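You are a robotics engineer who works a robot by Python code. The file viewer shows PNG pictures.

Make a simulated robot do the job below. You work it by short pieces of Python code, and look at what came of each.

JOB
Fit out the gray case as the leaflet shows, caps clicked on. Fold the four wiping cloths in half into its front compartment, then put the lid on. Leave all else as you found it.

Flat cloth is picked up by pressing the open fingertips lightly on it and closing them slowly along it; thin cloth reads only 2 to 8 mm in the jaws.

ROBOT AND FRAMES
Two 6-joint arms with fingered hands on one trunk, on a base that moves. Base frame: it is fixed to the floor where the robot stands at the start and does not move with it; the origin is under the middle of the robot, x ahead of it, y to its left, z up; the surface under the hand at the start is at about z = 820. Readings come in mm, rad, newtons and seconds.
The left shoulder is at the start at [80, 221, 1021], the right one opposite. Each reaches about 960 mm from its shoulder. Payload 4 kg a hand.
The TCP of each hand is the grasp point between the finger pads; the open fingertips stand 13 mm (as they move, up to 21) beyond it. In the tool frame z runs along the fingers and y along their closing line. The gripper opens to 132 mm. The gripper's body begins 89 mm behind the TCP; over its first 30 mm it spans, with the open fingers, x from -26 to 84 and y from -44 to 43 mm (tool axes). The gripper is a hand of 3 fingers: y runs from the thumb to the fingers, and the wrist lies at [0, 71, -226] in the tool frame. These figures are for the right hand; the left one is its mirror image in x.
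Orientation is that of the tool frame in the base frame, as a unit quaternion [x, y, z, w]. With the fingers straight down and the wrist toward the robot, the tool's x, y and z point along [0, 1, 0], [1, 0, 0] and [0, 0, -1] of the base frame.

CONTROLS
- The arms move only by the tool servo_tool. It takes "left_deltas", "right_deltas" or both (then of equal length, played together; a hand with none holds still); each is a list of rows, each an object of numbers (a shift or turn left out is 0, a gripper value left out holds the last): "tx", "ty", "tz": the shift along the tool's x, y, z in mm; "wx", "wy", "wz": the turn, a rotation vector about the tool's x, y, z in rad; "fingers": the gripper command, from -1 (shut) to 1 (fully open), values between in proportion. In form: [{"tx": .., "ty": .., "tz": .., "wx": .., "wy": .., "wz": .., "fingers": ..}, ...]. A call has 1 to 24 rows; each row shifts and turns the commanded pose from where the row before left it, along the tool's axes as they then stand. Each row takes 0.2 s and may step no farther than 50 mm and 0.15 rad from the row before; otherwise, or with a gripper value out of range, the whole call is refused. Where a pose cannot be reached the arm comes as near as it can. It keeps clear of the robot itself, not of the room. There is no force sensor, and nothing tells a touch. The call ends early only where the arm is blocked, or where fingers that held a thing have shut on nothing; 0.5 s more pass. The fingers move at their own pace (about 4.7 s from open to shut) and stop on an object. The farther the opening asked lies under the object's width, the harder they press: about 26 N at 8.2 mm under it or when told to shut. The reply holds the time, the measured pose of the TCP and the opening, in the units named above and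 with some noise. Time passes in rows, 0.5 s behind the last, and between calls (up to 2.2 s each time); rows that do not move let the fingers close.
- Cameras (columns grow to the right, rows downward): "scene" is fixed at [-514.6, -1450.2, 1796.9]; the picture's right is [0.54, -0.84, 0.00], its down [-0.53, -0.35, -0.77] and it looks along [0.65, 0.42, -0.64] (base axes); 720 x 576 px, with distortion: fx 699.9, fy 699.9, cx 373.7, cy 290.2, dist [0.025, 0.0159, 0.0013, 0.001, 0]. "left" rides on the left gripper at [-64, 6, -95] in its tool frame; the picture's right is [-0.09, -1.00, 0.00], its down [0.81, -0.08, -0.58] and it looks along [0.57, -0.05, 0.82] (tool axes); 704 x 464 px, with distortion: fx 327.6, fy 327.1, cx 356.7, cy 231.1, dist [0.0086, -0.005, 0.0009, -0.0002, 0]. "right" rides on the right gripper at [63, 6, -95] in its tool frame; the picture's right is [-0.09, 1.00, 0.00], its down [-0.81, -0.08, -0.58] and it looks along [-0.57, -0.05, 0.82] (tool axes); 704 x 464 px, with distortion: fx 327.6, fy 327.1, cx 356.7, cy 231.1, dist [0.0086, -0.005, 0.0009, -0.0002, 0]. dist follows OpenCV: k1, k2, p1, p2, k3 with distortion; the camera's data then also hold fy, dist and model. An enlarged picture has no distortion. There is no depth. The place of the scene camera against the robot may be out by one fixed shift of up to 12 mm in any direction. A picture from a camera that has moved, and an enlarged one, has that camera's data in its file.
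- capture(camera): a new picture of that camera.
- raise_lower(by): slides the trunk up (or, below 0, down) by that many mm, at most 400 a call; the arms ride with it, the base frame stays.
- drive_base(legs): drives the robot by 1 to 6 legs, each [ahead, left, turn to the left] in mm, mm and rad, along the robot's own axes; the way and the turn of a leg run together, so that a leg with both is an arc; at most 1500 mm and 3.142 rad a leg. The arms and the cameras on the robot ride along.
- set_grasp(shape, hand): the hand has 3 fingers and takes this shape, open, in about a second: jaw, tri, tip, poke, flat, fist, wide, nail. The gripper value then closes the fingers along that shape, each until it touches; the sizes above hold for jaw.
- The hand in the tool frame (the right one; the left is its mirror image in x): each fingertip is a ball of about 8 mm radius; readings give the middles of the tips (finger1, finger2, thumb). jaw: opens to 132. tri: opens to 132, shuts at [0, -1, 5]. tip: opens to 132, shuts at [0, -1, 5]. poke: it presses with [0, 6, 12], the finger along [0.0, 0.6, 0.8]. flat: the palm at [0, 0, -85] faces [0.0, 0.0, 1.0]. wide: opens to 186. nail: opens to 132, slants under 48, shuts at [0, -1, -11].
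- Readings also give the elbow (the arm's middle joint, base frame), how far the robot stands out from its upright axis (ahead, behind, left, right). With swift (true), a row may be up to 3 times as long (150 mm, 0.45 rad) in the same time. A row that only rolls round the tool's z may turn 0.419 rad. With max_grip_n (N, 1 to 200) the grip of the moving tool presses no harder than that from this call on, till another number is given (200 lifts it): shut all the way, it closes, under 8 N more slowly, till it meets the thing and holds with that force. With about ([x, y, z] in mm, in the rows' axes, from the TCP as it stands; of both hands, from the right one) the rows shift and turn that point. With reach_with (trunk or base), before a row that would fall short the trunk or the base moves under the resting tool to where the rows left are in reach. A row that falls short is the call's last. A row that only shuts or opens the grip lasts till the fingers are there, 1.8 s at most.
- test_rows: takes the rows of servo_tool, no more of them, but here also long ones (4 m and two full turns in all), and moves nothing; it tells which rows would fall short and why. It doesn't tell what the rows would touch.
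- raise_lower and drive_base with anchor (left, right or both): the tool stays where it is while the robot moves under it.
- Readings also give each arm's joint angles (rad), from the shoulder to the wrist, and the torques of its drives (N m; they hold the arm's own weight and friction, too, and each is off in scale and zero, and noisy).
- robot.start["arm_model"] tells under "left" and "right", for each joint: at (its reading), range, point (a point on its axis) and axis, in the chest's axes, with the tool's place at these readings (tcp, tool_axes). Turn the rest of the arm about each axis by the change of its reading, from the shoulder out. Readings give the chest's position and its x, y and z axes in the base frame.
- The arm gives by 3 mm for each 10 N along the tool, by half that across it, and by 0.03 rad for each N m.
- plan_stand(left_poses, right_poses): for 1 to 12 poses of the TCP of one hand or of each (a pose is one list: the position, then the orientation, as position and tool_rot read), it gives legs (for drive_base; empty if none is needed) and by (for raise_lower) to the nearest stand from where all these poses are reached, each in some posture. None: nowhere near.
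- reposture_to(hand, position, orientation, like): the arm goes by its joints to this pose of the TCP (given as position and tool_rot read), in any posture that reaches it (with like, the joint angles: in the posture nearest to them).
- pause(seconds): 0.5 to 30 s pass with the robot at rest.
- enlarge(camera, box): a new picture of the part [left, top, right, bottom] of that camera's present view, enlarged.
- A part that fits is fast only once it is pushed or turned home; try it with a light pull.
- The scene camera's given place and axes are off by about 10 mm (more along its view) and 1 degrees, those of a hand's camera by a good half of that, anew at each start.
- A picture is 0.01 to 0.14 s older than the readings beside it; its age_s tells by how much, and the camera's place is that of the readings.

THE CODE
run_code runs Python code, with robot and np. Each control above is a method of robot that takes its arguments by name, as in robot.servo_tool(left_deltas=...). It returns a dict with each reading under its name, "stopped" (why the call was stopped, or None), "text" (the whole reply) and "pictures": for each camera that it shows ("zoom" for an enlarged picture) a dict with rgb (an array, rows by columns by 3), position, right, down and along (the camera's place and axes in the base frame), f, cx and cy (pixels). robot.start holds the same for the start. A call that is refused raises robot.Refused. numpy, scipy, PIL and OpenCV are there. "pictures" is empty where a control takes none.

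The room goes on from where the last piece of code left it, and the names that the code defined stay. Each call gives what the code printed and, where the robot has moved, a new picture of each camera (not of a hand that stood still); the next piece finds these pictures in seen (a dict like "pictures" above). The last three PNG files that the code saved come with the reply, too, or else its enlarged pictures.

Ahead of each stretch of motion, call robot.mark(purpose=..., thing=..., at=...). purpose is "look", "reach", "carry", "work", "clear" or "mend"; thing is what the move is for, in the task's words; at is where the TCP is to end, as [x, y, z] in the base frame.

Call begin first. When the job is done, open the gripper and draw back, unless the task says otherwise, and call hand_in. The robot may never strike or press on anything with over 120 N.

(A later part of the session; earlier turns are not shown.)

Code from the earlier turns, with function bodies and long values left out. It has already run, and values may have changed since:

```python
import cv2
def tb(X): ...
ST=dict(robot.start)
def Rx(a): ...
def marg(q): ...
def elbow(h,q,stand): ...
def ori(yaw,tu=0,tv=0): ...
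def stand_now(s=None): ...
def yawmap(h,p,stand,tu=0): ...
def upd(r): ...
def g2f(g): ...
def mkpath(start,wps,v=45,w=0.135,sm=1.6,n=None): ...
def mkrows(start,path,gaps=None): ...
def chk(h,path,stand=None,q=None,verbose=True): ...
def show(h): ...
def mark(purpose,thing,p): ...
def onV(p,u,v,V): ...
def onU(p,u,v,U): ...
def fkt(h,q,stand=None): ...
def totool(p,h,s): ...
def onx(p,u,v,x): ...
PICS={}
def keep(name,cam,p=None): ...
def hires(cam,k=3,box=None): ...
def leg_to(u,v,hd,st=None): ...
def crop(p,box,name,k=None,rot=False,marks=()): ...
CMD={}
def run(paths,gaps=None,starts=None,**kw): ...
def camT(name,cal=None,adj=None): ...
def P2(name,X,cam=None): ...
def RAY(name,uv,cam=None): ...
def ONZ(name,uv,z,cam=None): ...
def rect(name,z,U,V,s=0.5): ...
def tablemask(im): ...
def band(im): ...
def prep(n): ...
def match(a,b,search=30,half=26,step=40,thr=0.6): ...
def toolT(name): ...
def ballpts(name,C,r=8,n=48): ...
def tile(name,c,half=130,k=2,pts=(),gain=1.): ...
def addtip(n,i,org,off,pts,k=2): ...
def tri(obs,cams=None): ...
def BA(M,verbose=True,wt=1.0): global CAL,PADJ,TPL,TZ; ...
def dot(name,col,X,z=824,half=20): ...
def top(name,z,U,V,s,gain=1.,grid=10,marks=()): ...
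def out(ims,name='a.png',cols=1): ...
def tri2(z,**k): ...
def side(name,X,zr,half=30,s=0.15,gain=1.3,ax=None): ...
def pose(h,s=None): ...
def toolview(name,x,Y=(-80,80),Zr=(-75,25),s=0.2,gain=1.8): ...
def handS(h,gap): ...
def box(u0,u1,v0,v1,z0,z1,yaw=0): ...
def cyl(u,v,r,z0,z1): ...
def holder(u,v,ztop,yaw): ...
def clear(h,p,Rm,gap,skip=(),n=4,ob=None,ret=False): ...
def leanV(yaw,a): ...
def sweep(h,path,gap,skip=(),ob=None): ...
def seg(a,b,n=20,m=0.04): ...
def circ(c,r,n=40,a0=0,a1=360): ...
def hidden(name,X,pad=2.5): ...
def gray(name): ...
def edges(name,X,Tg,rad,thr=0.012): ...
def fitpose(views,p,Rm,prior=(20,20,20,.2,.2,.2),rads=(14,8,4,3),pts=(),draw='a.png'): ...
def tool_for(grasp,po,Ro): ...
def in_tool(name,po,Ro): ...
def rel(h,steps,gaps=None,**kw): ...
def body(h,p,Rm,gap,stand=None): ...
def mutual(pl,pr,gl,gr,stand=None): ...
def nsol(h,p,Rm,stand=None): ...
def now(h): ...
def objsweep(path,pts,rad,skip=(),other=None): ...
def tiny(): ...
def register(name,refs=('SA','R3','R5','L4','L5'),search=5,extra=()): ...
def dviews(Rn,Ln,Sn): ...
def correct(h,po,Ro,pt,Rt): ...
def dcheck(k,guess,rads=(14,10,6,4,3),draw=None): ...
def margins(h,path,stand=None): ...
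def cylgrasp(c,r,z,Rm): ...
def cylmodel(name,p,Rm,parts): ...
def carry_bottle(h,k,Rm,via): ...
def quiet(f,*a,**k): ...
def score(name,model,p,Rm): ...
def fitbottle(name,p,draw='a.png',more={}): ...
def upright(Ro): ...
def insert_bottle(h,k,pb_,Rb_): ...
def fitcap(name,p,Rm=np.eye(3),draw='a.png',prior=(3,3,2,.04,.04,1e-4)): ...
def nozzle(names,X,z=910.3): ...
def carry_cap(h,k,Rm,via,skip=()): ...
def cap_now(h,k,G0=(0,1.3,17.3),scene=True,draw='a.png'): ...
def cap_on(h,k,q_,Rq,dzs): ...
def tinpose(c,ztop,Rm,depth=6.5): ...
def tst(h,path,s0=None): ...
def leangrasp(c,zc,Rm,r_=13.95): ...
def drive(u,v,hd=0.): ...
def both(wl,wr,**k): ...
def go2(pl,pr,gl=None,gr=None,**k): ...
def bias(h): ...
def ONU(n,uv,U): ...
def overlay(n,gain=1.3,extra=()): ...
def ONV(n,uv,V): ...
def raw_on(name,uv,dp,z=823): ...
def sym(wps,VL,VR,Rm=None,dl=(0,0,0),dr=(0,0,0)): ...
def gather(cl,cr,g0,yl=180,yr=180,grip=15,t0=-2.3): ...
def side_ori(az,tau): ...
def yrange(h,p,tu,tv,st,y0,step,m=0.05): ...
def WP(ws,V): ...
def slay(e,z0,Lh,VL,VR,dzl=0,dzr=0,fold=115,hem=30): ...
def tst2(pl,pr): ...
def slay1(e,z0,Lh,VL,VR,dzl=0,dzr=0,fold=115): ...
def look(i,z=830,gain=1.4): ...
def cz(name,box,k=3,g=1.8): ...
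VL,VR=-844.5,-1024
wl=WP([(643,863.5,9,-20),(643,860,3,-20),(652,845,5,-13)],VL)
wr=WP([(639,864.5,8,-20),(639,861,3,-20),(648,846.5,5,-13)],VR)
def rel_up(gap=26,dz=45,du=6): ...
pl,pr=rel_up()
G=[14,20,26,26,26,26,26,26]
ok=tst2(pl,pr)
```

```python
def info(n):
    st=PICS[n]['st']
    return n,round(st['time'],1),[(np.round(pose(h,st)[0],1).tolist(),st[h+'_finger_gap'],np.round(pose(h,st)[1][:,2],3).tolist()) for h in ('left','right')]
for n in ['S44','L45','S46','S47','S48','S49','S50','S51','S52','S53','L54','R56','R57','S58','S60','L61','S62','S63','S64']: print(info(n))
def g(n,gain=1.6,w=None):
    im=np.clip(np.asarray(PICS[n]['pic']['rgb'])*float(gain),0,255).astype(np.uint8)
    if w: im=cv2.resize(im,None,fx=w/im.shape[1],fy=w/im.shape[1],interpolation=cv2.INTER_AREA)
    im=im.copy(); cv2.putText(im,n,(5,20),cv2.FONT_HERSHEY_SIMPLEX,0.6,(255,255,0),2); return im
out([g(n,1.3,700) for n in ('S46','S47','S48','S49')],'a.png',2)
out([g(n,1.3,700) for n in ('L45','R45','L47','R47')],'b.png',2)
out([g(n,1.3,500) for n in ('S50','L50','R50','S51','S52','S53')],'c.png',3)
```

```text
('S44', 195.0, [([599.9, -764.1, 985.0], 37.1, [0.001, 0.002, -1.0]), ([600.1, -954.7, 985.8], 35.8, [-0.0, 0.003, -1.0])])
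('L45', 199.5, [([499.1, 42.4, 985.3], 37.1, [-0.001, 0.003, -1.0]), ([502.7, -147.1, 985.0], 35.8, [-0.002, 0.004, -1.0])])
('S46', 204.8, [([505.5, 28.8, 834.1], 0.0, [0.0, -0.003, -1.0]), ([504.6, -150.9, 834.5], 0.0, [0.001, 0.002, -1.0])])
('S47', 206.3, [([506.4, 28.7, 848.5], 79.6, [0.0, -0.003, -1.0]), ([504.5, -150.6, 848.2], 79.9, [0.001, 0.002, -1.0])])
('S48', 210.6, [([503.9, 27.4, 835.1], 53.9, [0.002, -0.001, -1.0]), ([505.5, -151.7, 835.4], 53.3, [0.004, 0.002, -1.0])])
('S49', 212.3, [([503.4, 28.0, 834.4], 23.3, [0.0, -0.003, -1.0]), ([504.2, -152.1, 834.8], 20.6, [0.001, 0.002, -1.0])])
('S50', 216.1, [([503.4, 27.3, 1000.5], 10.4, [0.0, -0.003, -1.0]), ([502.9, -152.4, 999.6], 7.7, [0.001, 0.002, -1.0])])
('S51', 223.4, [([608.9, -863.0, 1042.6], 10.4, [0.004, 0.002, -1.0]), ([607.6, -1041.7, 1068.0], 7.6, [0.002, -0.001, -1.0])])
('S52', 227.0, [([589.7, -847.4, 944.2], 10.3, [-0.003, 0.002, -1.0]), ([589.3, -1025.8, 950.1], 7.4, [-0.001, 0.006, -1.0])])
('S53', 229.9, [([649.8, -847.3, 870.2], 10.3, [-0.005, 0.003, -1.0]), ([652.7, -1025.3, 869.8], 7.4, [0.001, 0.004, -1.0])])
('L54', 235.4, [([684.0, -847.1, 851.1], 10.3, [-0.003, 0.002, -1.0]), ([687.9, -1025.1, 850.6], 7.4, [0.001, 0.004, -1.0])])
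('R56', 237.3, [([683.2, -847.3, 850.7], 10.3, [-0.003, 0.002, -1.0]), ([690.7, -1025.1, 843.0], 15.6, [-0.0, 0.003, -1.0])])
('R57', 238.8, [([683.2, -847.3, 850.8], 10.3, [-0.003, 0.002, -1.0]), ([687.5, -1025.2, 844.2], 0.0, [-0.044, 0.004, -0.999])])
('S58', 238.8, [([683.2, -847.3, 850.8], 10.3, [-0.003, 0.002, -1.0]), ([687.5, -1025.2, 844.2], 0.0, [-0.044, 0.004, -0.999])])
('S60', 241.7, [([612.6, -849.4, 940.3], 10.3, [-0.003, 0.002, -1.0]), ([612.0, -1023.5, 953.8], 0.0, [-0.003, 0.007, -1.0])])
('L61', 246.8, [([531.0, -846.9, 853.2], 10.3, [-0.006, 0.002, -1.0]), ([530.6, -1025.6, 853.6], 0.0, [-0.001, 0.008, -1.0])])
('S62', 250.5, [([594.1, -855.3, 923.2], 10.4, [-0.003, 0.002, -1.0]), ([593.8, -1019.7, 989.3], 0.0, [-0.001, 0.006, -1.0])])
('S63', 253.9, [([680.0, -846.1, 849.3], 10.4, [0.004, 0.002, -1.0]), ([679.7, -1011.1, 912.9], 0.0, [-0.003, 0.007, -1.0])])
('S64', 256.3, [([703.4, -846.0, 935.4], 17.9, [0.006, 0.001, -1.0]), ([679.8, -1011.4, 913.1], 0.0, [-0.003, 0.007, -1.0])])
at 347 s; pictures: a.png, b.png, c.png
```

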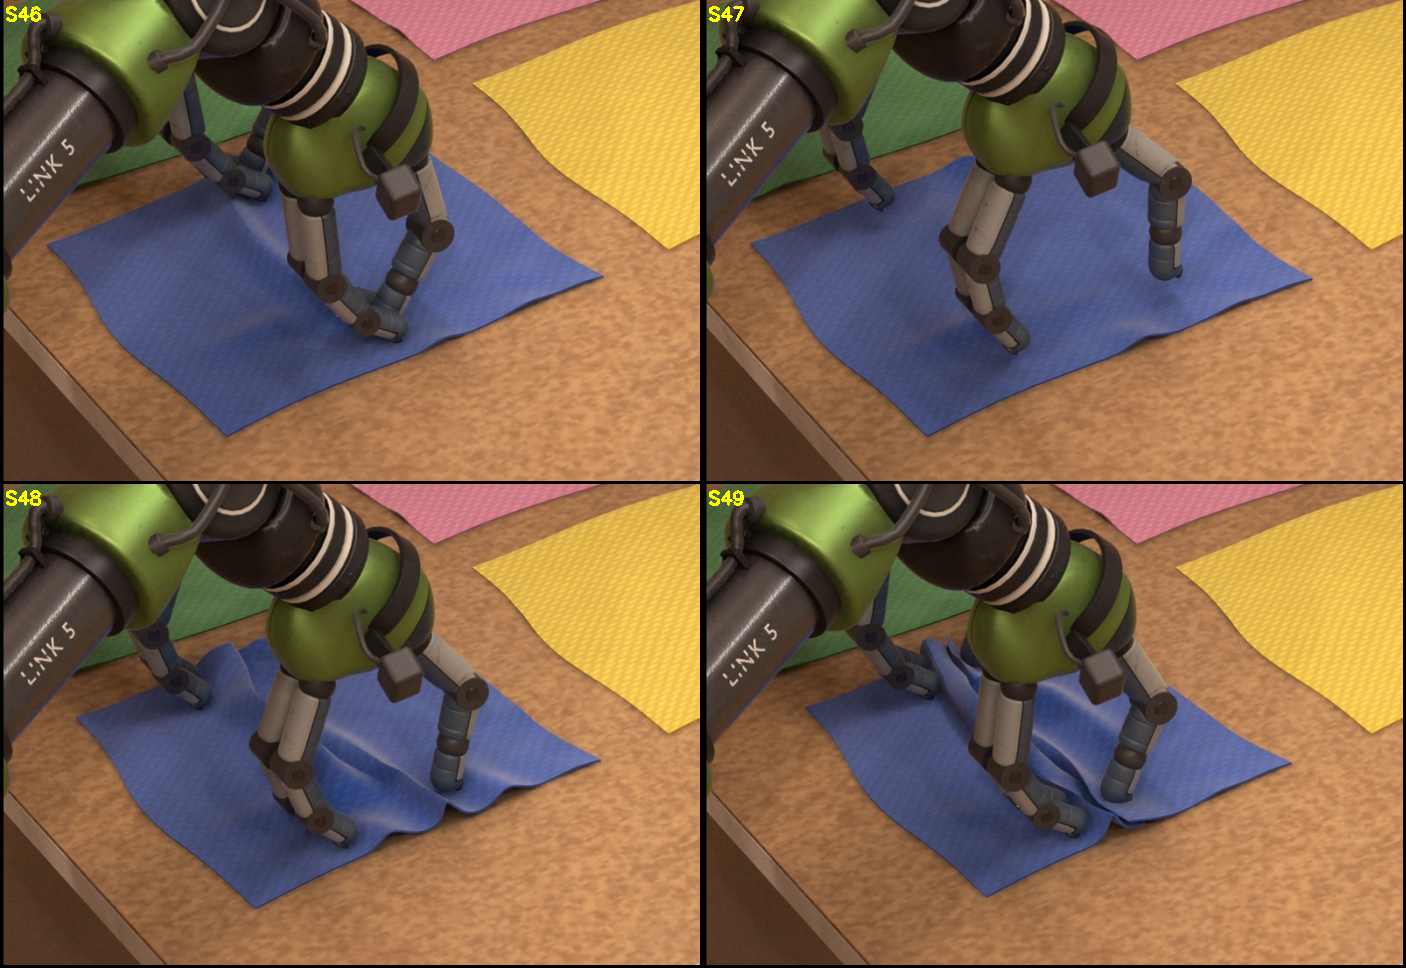

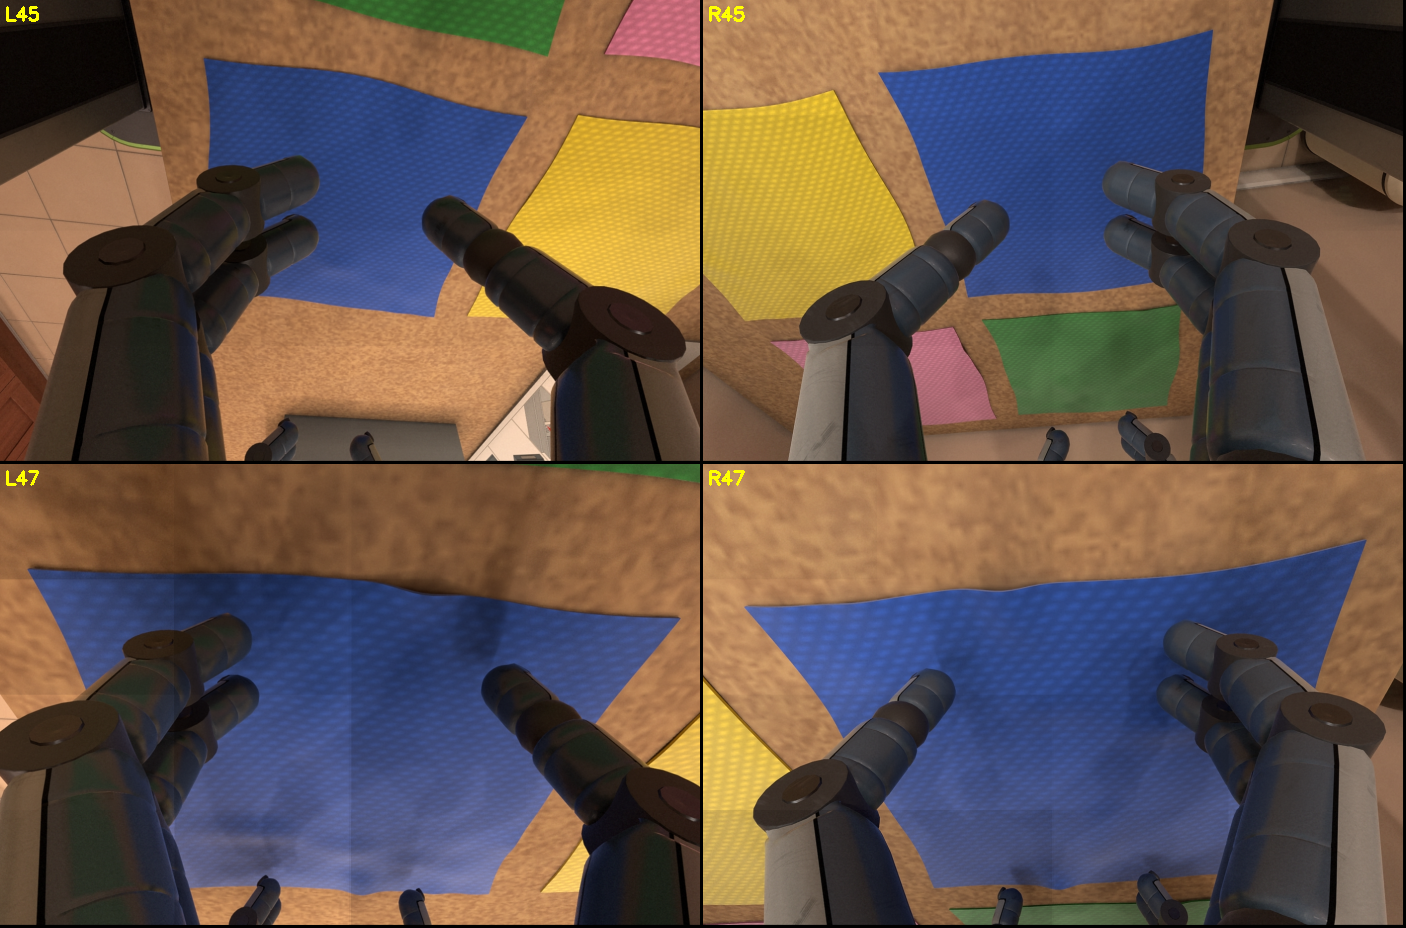

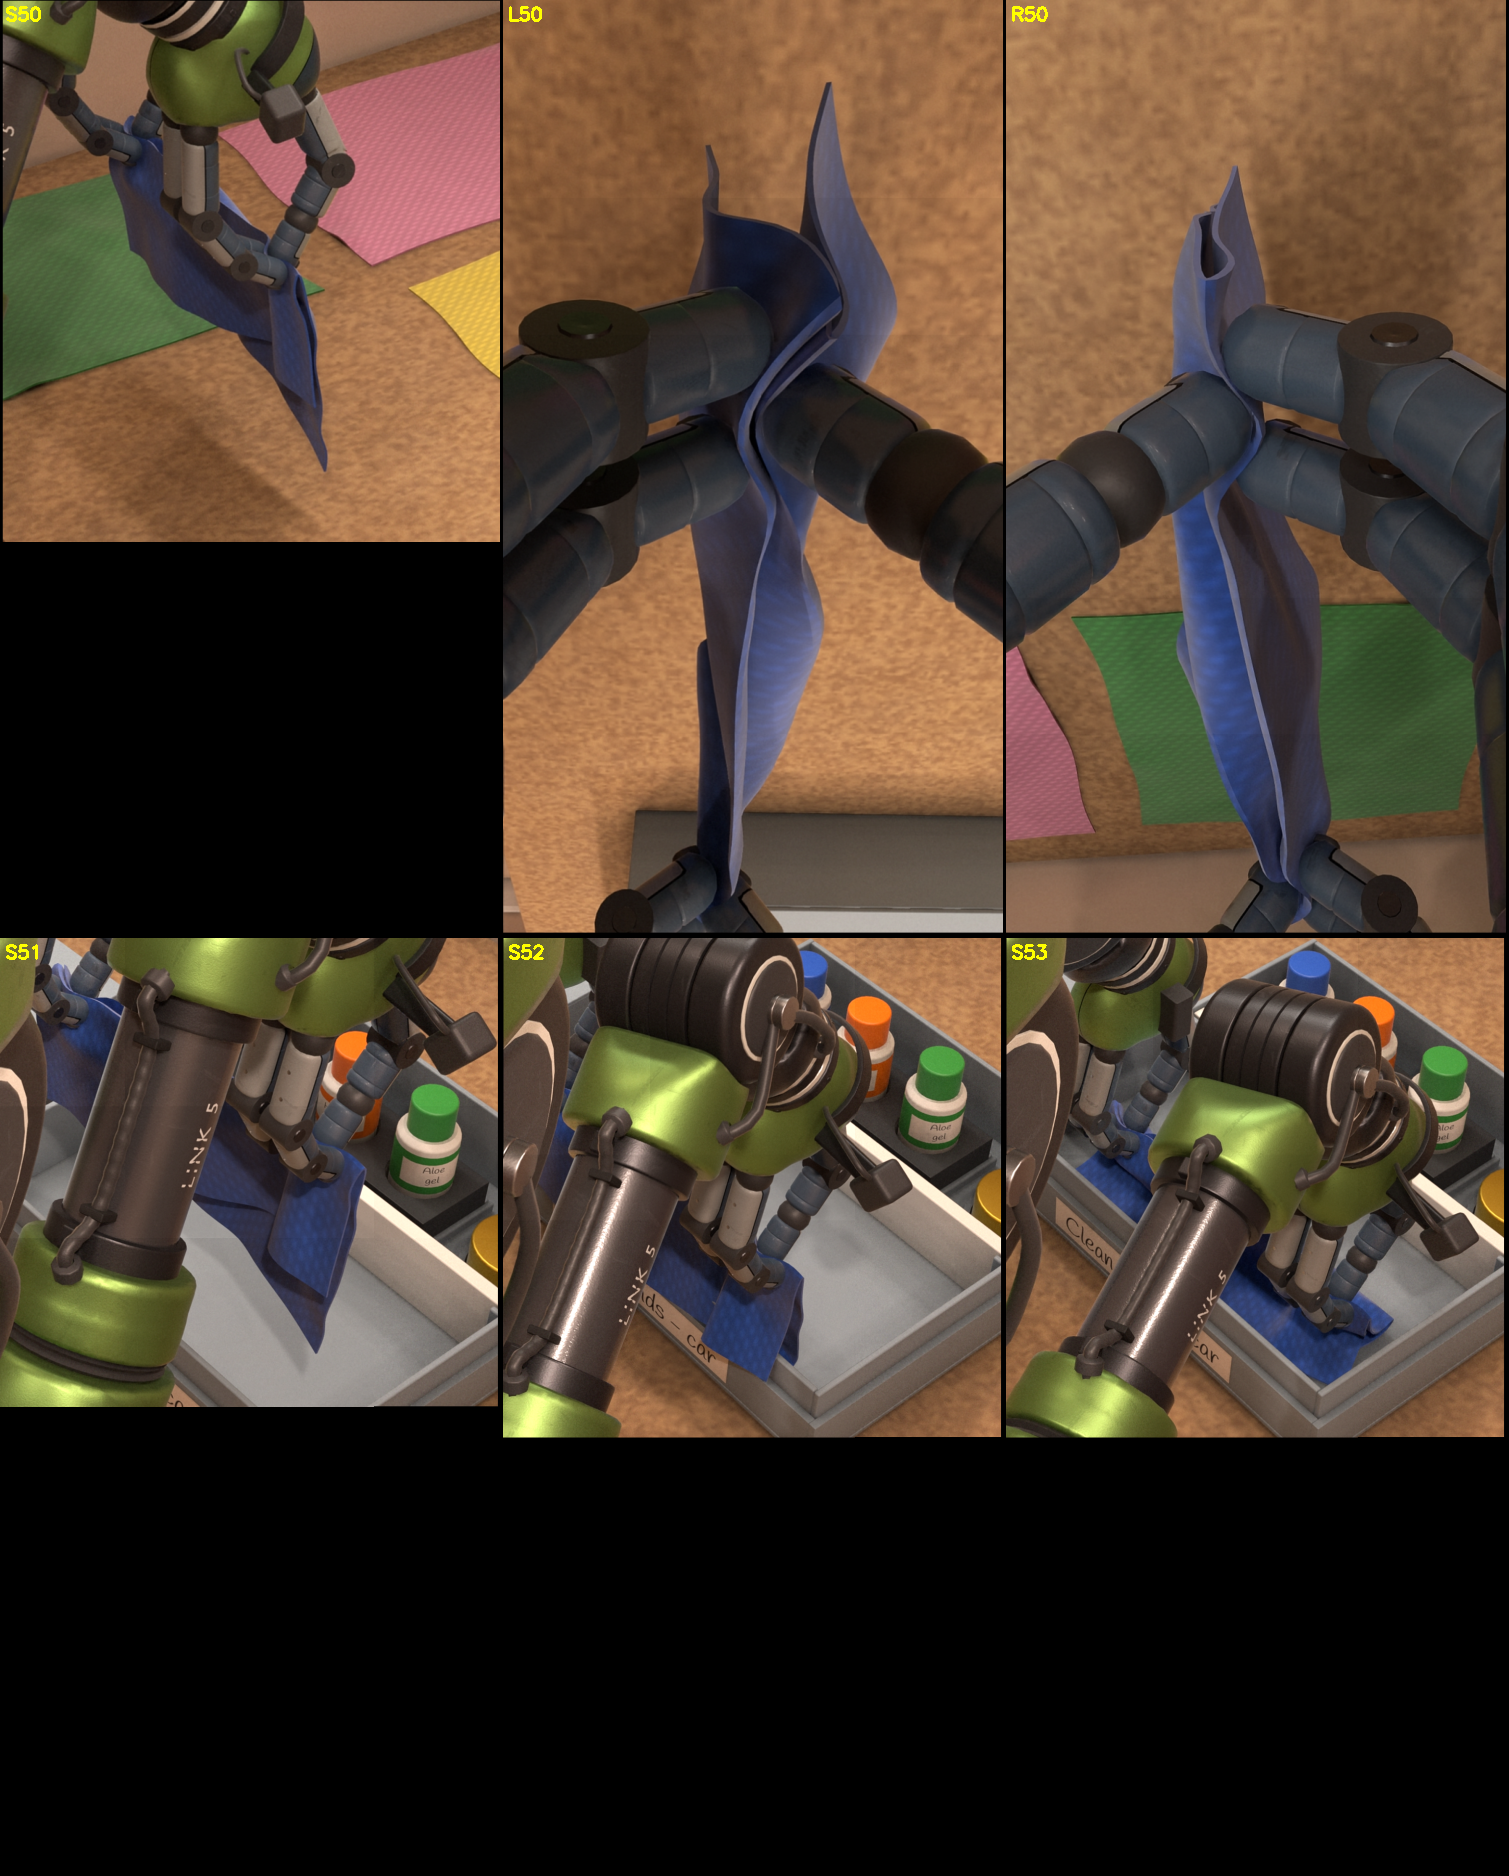

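```python
for n in ['L71','L72','L73','L74','L76','L77','L79','L80','L81','L82','L83','L84']: print(info(n))
out([g(n,1.6,700) for n in ('L81','R81','L82','R82','L83','R83')],'a.png',2)
out([top(n,830,(575,760),(-1090,-785),0.45,1.5,10) for n in ('L81','R81','L82','R82','L83','R83')],'b.png',2)
out([g(n,1.6,700) for n in ('L72','R72','L73','R73','L74','R74')],'c.png',2)
```

```text
('L71', 281.8, [([695.6, -848.5, 929.6], 0.0, [0.003, 0.005, -1.0]), ([696.1, -1022.3, 928.3], 0.0, [0.007, 0.003, -1.0])])
('L72', 287.3, [([716.5, -848.6, 881.4], 0.0, [0.242, 0.001, -0.97]), ([716.5, -1021.8, 879.8], 0.0, [0.237, 0.003, -0.971])])
('L73', 289.9, [([650.2, -848.3, 852.3], 26.3, [-0.011, 0.005, -1.0]), ([649.0, -1024.3, 850.4], 25.9, [-0.018, 0.003, -1.0])])
('L74', 292.6, [([653.5, -848.7, 842.6], 0.0, [-0.064, 0.003, -0.998]), ([650.2, -1024.1, 842.5], 0.0, [-0.065, 0.009, -0.998])])
('L76', 294.9, [([648.1, -857.5, 905.6], 0.0, [0.002, 0.003, -1.0]), ([648.4, -1024.4, 868.1], 27.4, [0.002, 0.003, -1.0])])
('L77', 299.0, [([649.3, -885.6, 1146.1], 0.0, [0.311, 0.005, -0.95]), ([645.4, -1044.7, 945.3], 35.2, [0.068, 0.771, -0.633])])
('L79', 307.8, [([649.4, -885.4, 1145.8], 0.0, [0.308, 0.004, -0.951]), ([595.5, -911.2, 958.1], 55.1, [0.539, 0.547, -0.641])])
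('L80', 313.5, [([621.6, -847.0, 1079.1], 0.0, [0.072, 0.001, -0.997]), ([622.2, -1030.7, 1020.3], 0.0, [0.003, 0.008, -1.0])])
('L81', 320.0, [([738.3, -839.7, 927.4], 0.0, [0.141, 0.005, -0.99]), ([706.4, -1013.9, 862.7], 0.0, [0.174, 0.001, -0.985])])
('L82', 322.5, [([660.5, -853.9, 854.0], 42.2, [0.003, 0.008, -1.0]), ([661.2, -1033.6, 852.6], 42.0, [0.001, 0.002, -1.0])])
('L83', 327.4, [([663.7, -854.2, 840.7], 19.2, [-0.01, 0.003, -1.0]), ([664.5, -1033.7, 840.6], 16.8, [-0.006, 0.009, -1.0])])
('L84', 332.4, [([627.9, -848.4, 1058.8], 7.9, [0.052, 0.005, -0.999]), ([628.4, -1026.6, 1057.0], 8.3, [0.052, 0.008, -0.999])])
at 347 s; pictures: a.png, b.png
```

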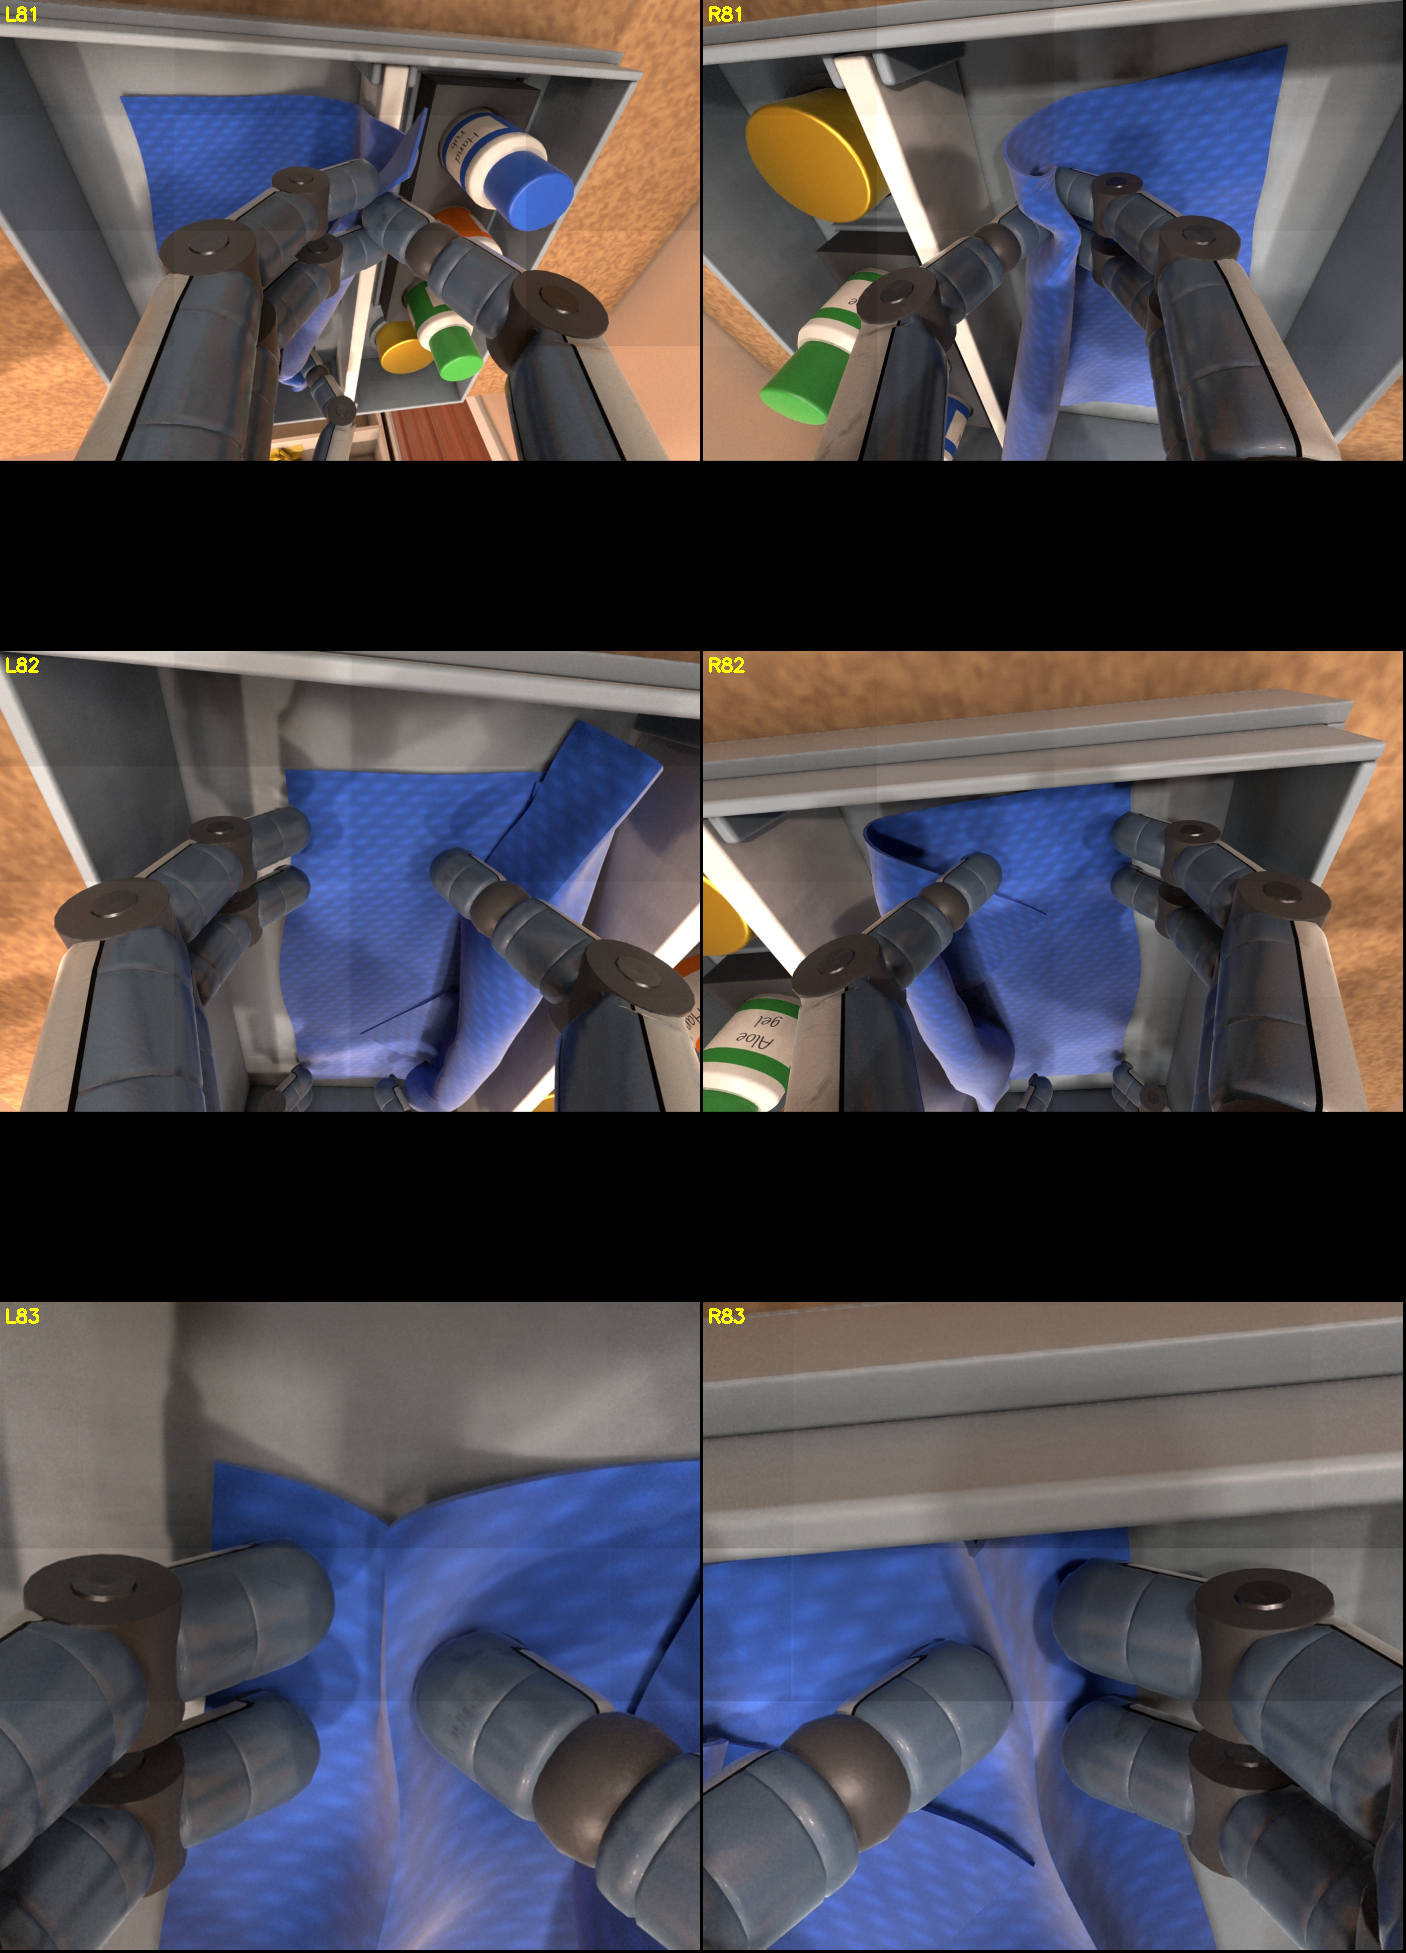

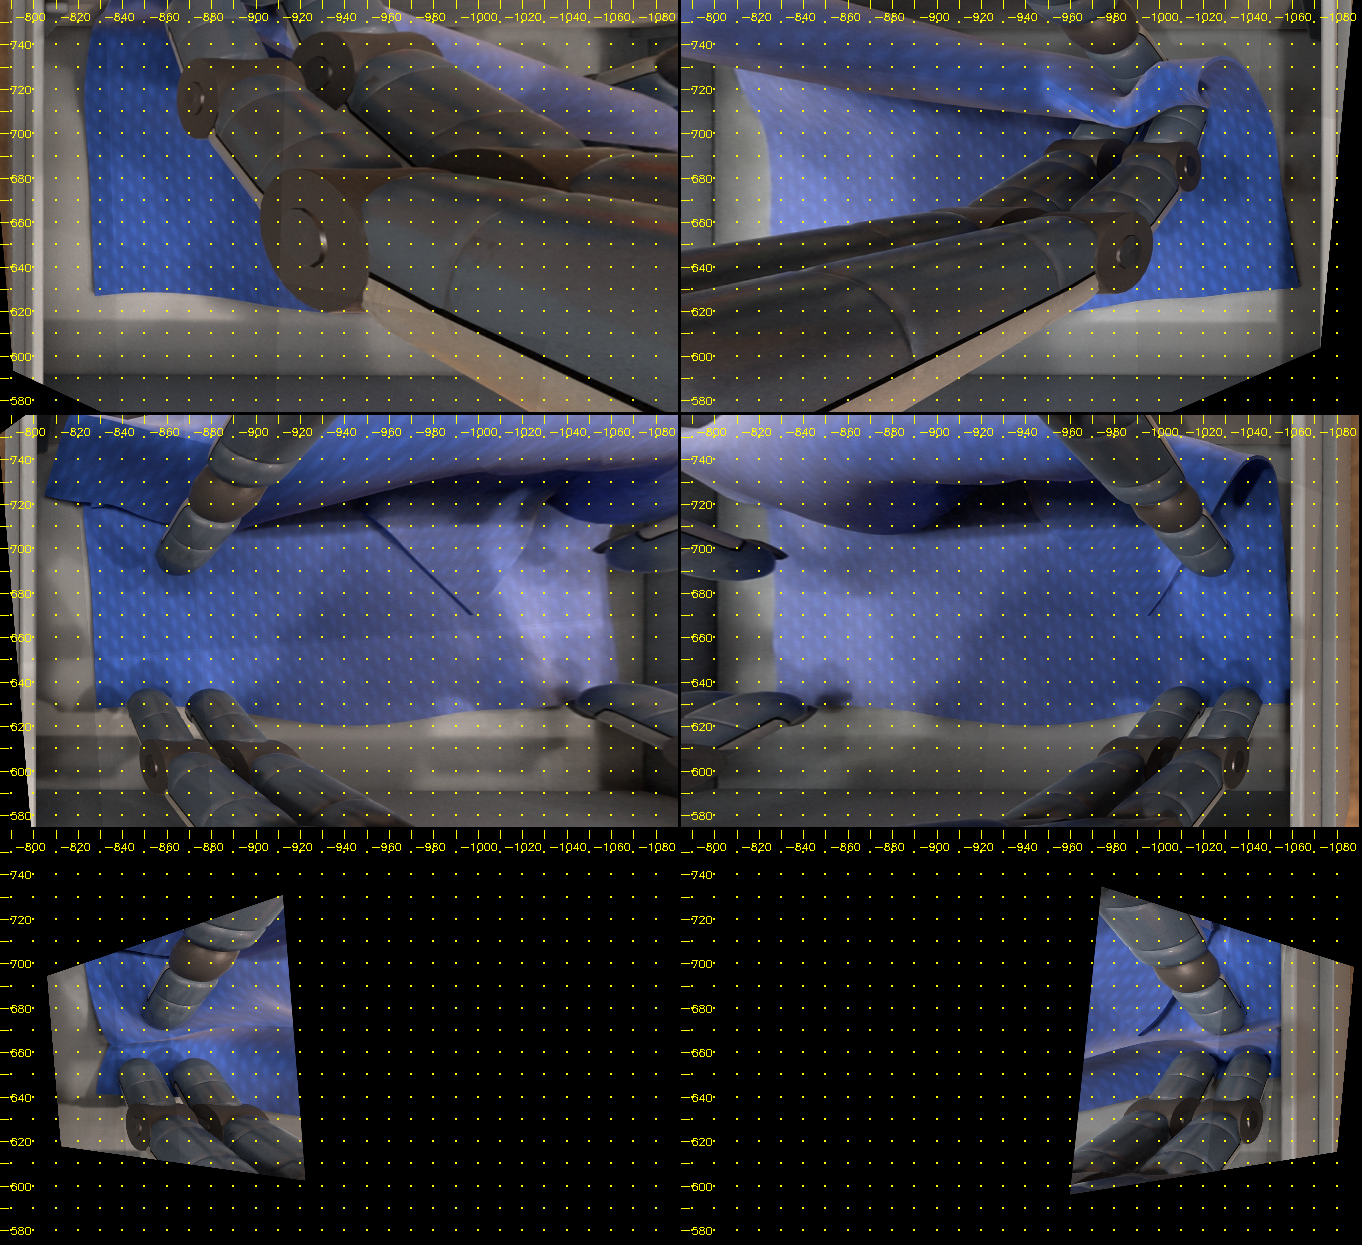

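```python
out([top('L45',822,(370,640),(-200,80),0.4,1.3,10),top('R45',822,(370,640),(-200,80),0.4,1.3,10)],'a.png',2)
out([top('L89',848,(600,740),(-1070,-800),0.25,1.8,10),top('R89',848,(600,740),(-1070,-800),0.25,1.8,10)],'b.png',1)
keep('S90','scene',hires('scene',3,(300,280,720,576)))
out([top('S90',821.2,(320,620),(-1300,-700),0.5,1.4,20)],'c.png')
print(stand_now(), ST['trunk travel left (down, up)'])
```

```text
(np.float64(146.4085622439938), np.float64(-944.4643417840858), np.float64(1391.3), -0.014999999999999958) [-644.0, 196.0]
at 347 s; pictures: a.png, b.png, c.png
```

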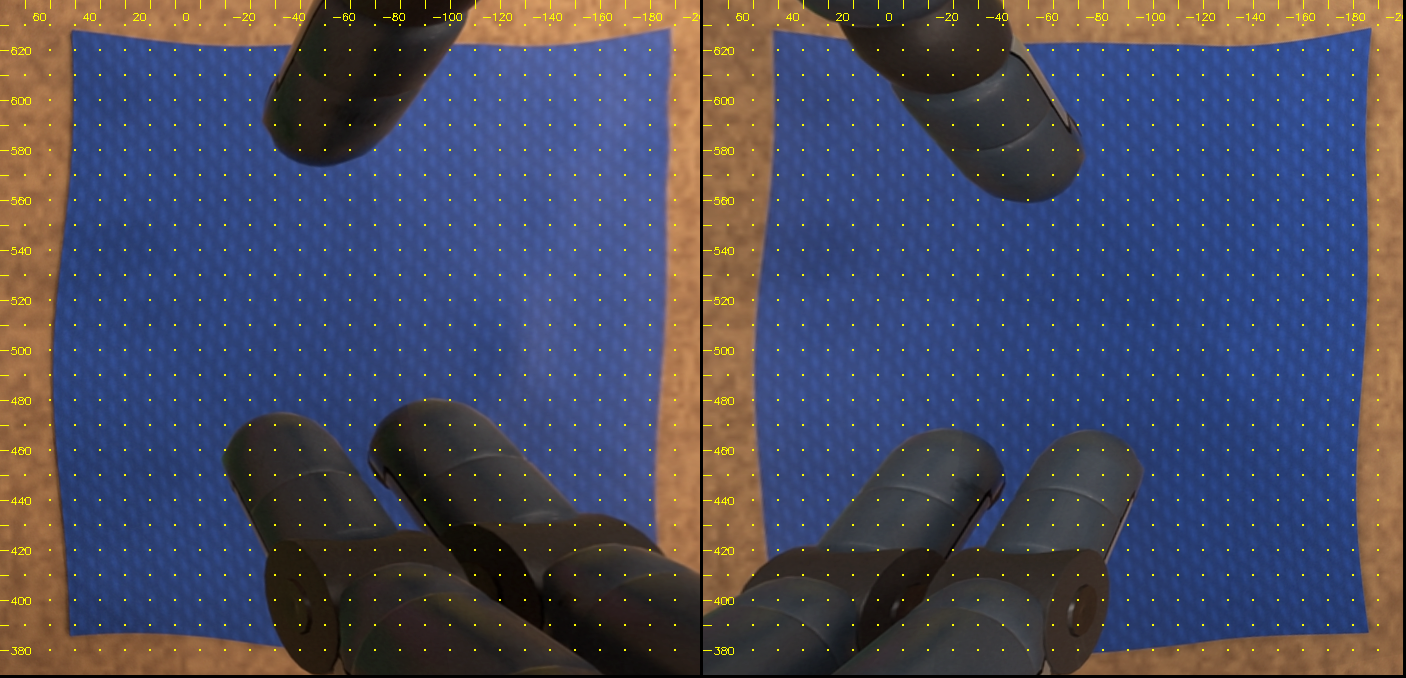

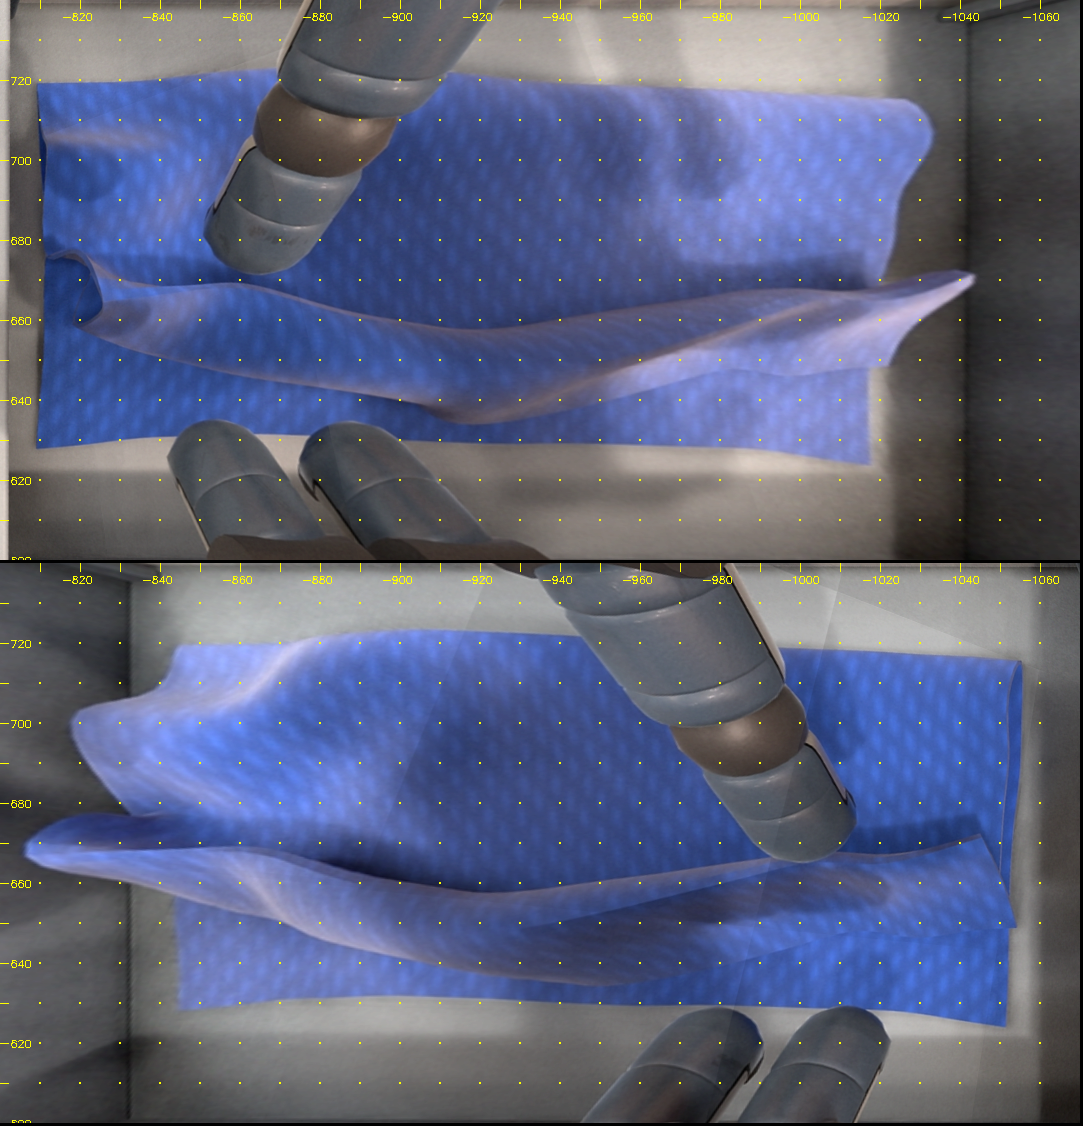

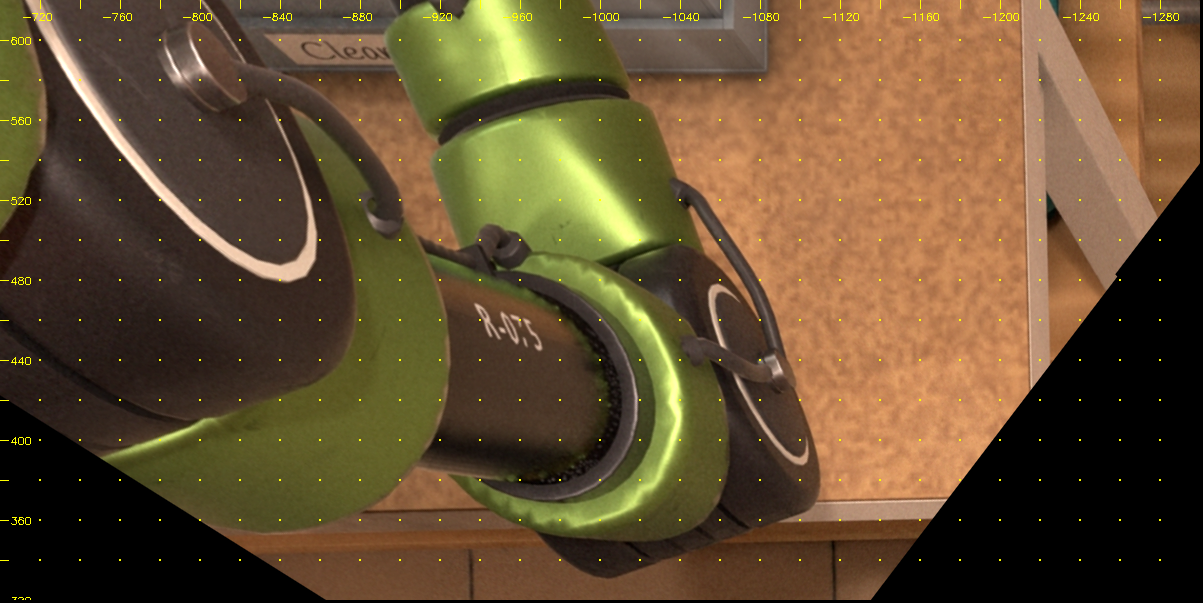

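```python
for back in (100,120,140):
    print('back',back)
    for (u,z,t) in [(378,846,0),(378,846,-10),(453,831,0),(453,1000,0),(600,1020,0),(605,950,0),(700,850,0),(705,850,18)]:
        pl=[(np.array([u+back,-845,z]),ori(180,t))]; pr=[(np.array([u+back,-1024,z]),ori(180,t))]
        print('  ',u,z,t,margins('left',pl),margins('right',pr))
```

```text
back 100
   378 846 0 0.34 0.37
   378 846 -10 0.35 0.41
   453 831 0 0.33 0.39
   453 1000 0 0.15 0.19
   600 1020 0 0.07 0.11
   605 950 0 0.11 0.15
   700 850 0 0.13 0.17
   705 850 18 0.26 0.32
back 120
   378 846 0 0.37 0.41
   378 846 -10 0.31 0.37
   453 831 0 0.3 0.36
   453 1000 0 0.16 0.2
   600 1020 0 0.07 0.1
   605 950 0 0.1 0.14
   700 850 0 0.12 0.17
   705 850 18 0.25 0.32
back 140
   378 846 0 0.38 0.44
   378 846 -10 0.28 0.34
   453 831 0 0.28 0.33
   453 1000 0 0.14 0.18
   600 1020 0 0.06 0.1
   605 950 0 0.09 0.13
   700 850 0 0.12 0.17
   705 850 18 0.25 0.31
at 347 s; pictures: none, as the robot has not moved
```

```python
VL,VR=-848,-1022
wl=WP([(662,866,14,-4),(662,852,8,-2),(662,844.3,4,-2)],VL)
wr=WP([(659,867,14,-4),(660,853,8,-2),(660,845.6,4,-2)],VR)
pl,pr=both(wl,wr); n=len(pl)
pl=pl+[pl[-1]]*5; pr=pr+[pr[-1]]*5
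G=[31]*n+[24,17,0,0,0]
ok=tst2(pl,pr); sweep('left',pl,G); sweep('right',pr,G)
if ok:
    mark('mend','blue wiping cloth',pl[-1][0]); go2(pl,pr,G,max_grip_n=15)
    look(91); out([PICS['L91']['pic']['rgb'],PICS['R91']['pic']['rgb']],'b.png',1)
```

```text
reach ok 0.13 0.17 13
left clearance [(3.1, 'floor', 'th0.0', 7), (9.4, 'table', 'th0.0', 7), (18.5, 'wF', 'f11.8', 7), (26.6, 'div', 'th2.0', 7), (27.4, 'wL', 'f20.0', 0), (29.0, 'sF', 'f11.3', 7)]
right clearance [(4.4, 'floor', 'th0.0', 7), (10.7, 'table', 'th0.0', 7), (16.9, 'wF', 'f11.8', 7), (27.6, 'sF', 'f11.3', 7), (29.0, 'div', 'th2.0', 7), (33.5, 'wR', 'f11.7', 8)]
left p [ 662.6 -847.   845.4] yaw 179.73 z [-0.034  0.004 -0.999] gap 7.4 q [-0.304, 0.033, 0.0, 1.812, -0.206, -1.211, -2.822]
   err [0.6 1.  1.1] [ 0.24 -0.07 -0.28] t 351.8
right p [  660.1 -1019.9   846.9] yaw -179.54 z [-0.037  0.004 -0.999] gap 0.0 q [-0.382, 0.07, 0.0, 1.773, -0.23, -1.222, -2.77]
   err [0.1 2.1 1.3] [0.23 0.09 0.45] t 351.8
at 352 s; pictures: scene, right, left, a.png, c.png, b.png
```

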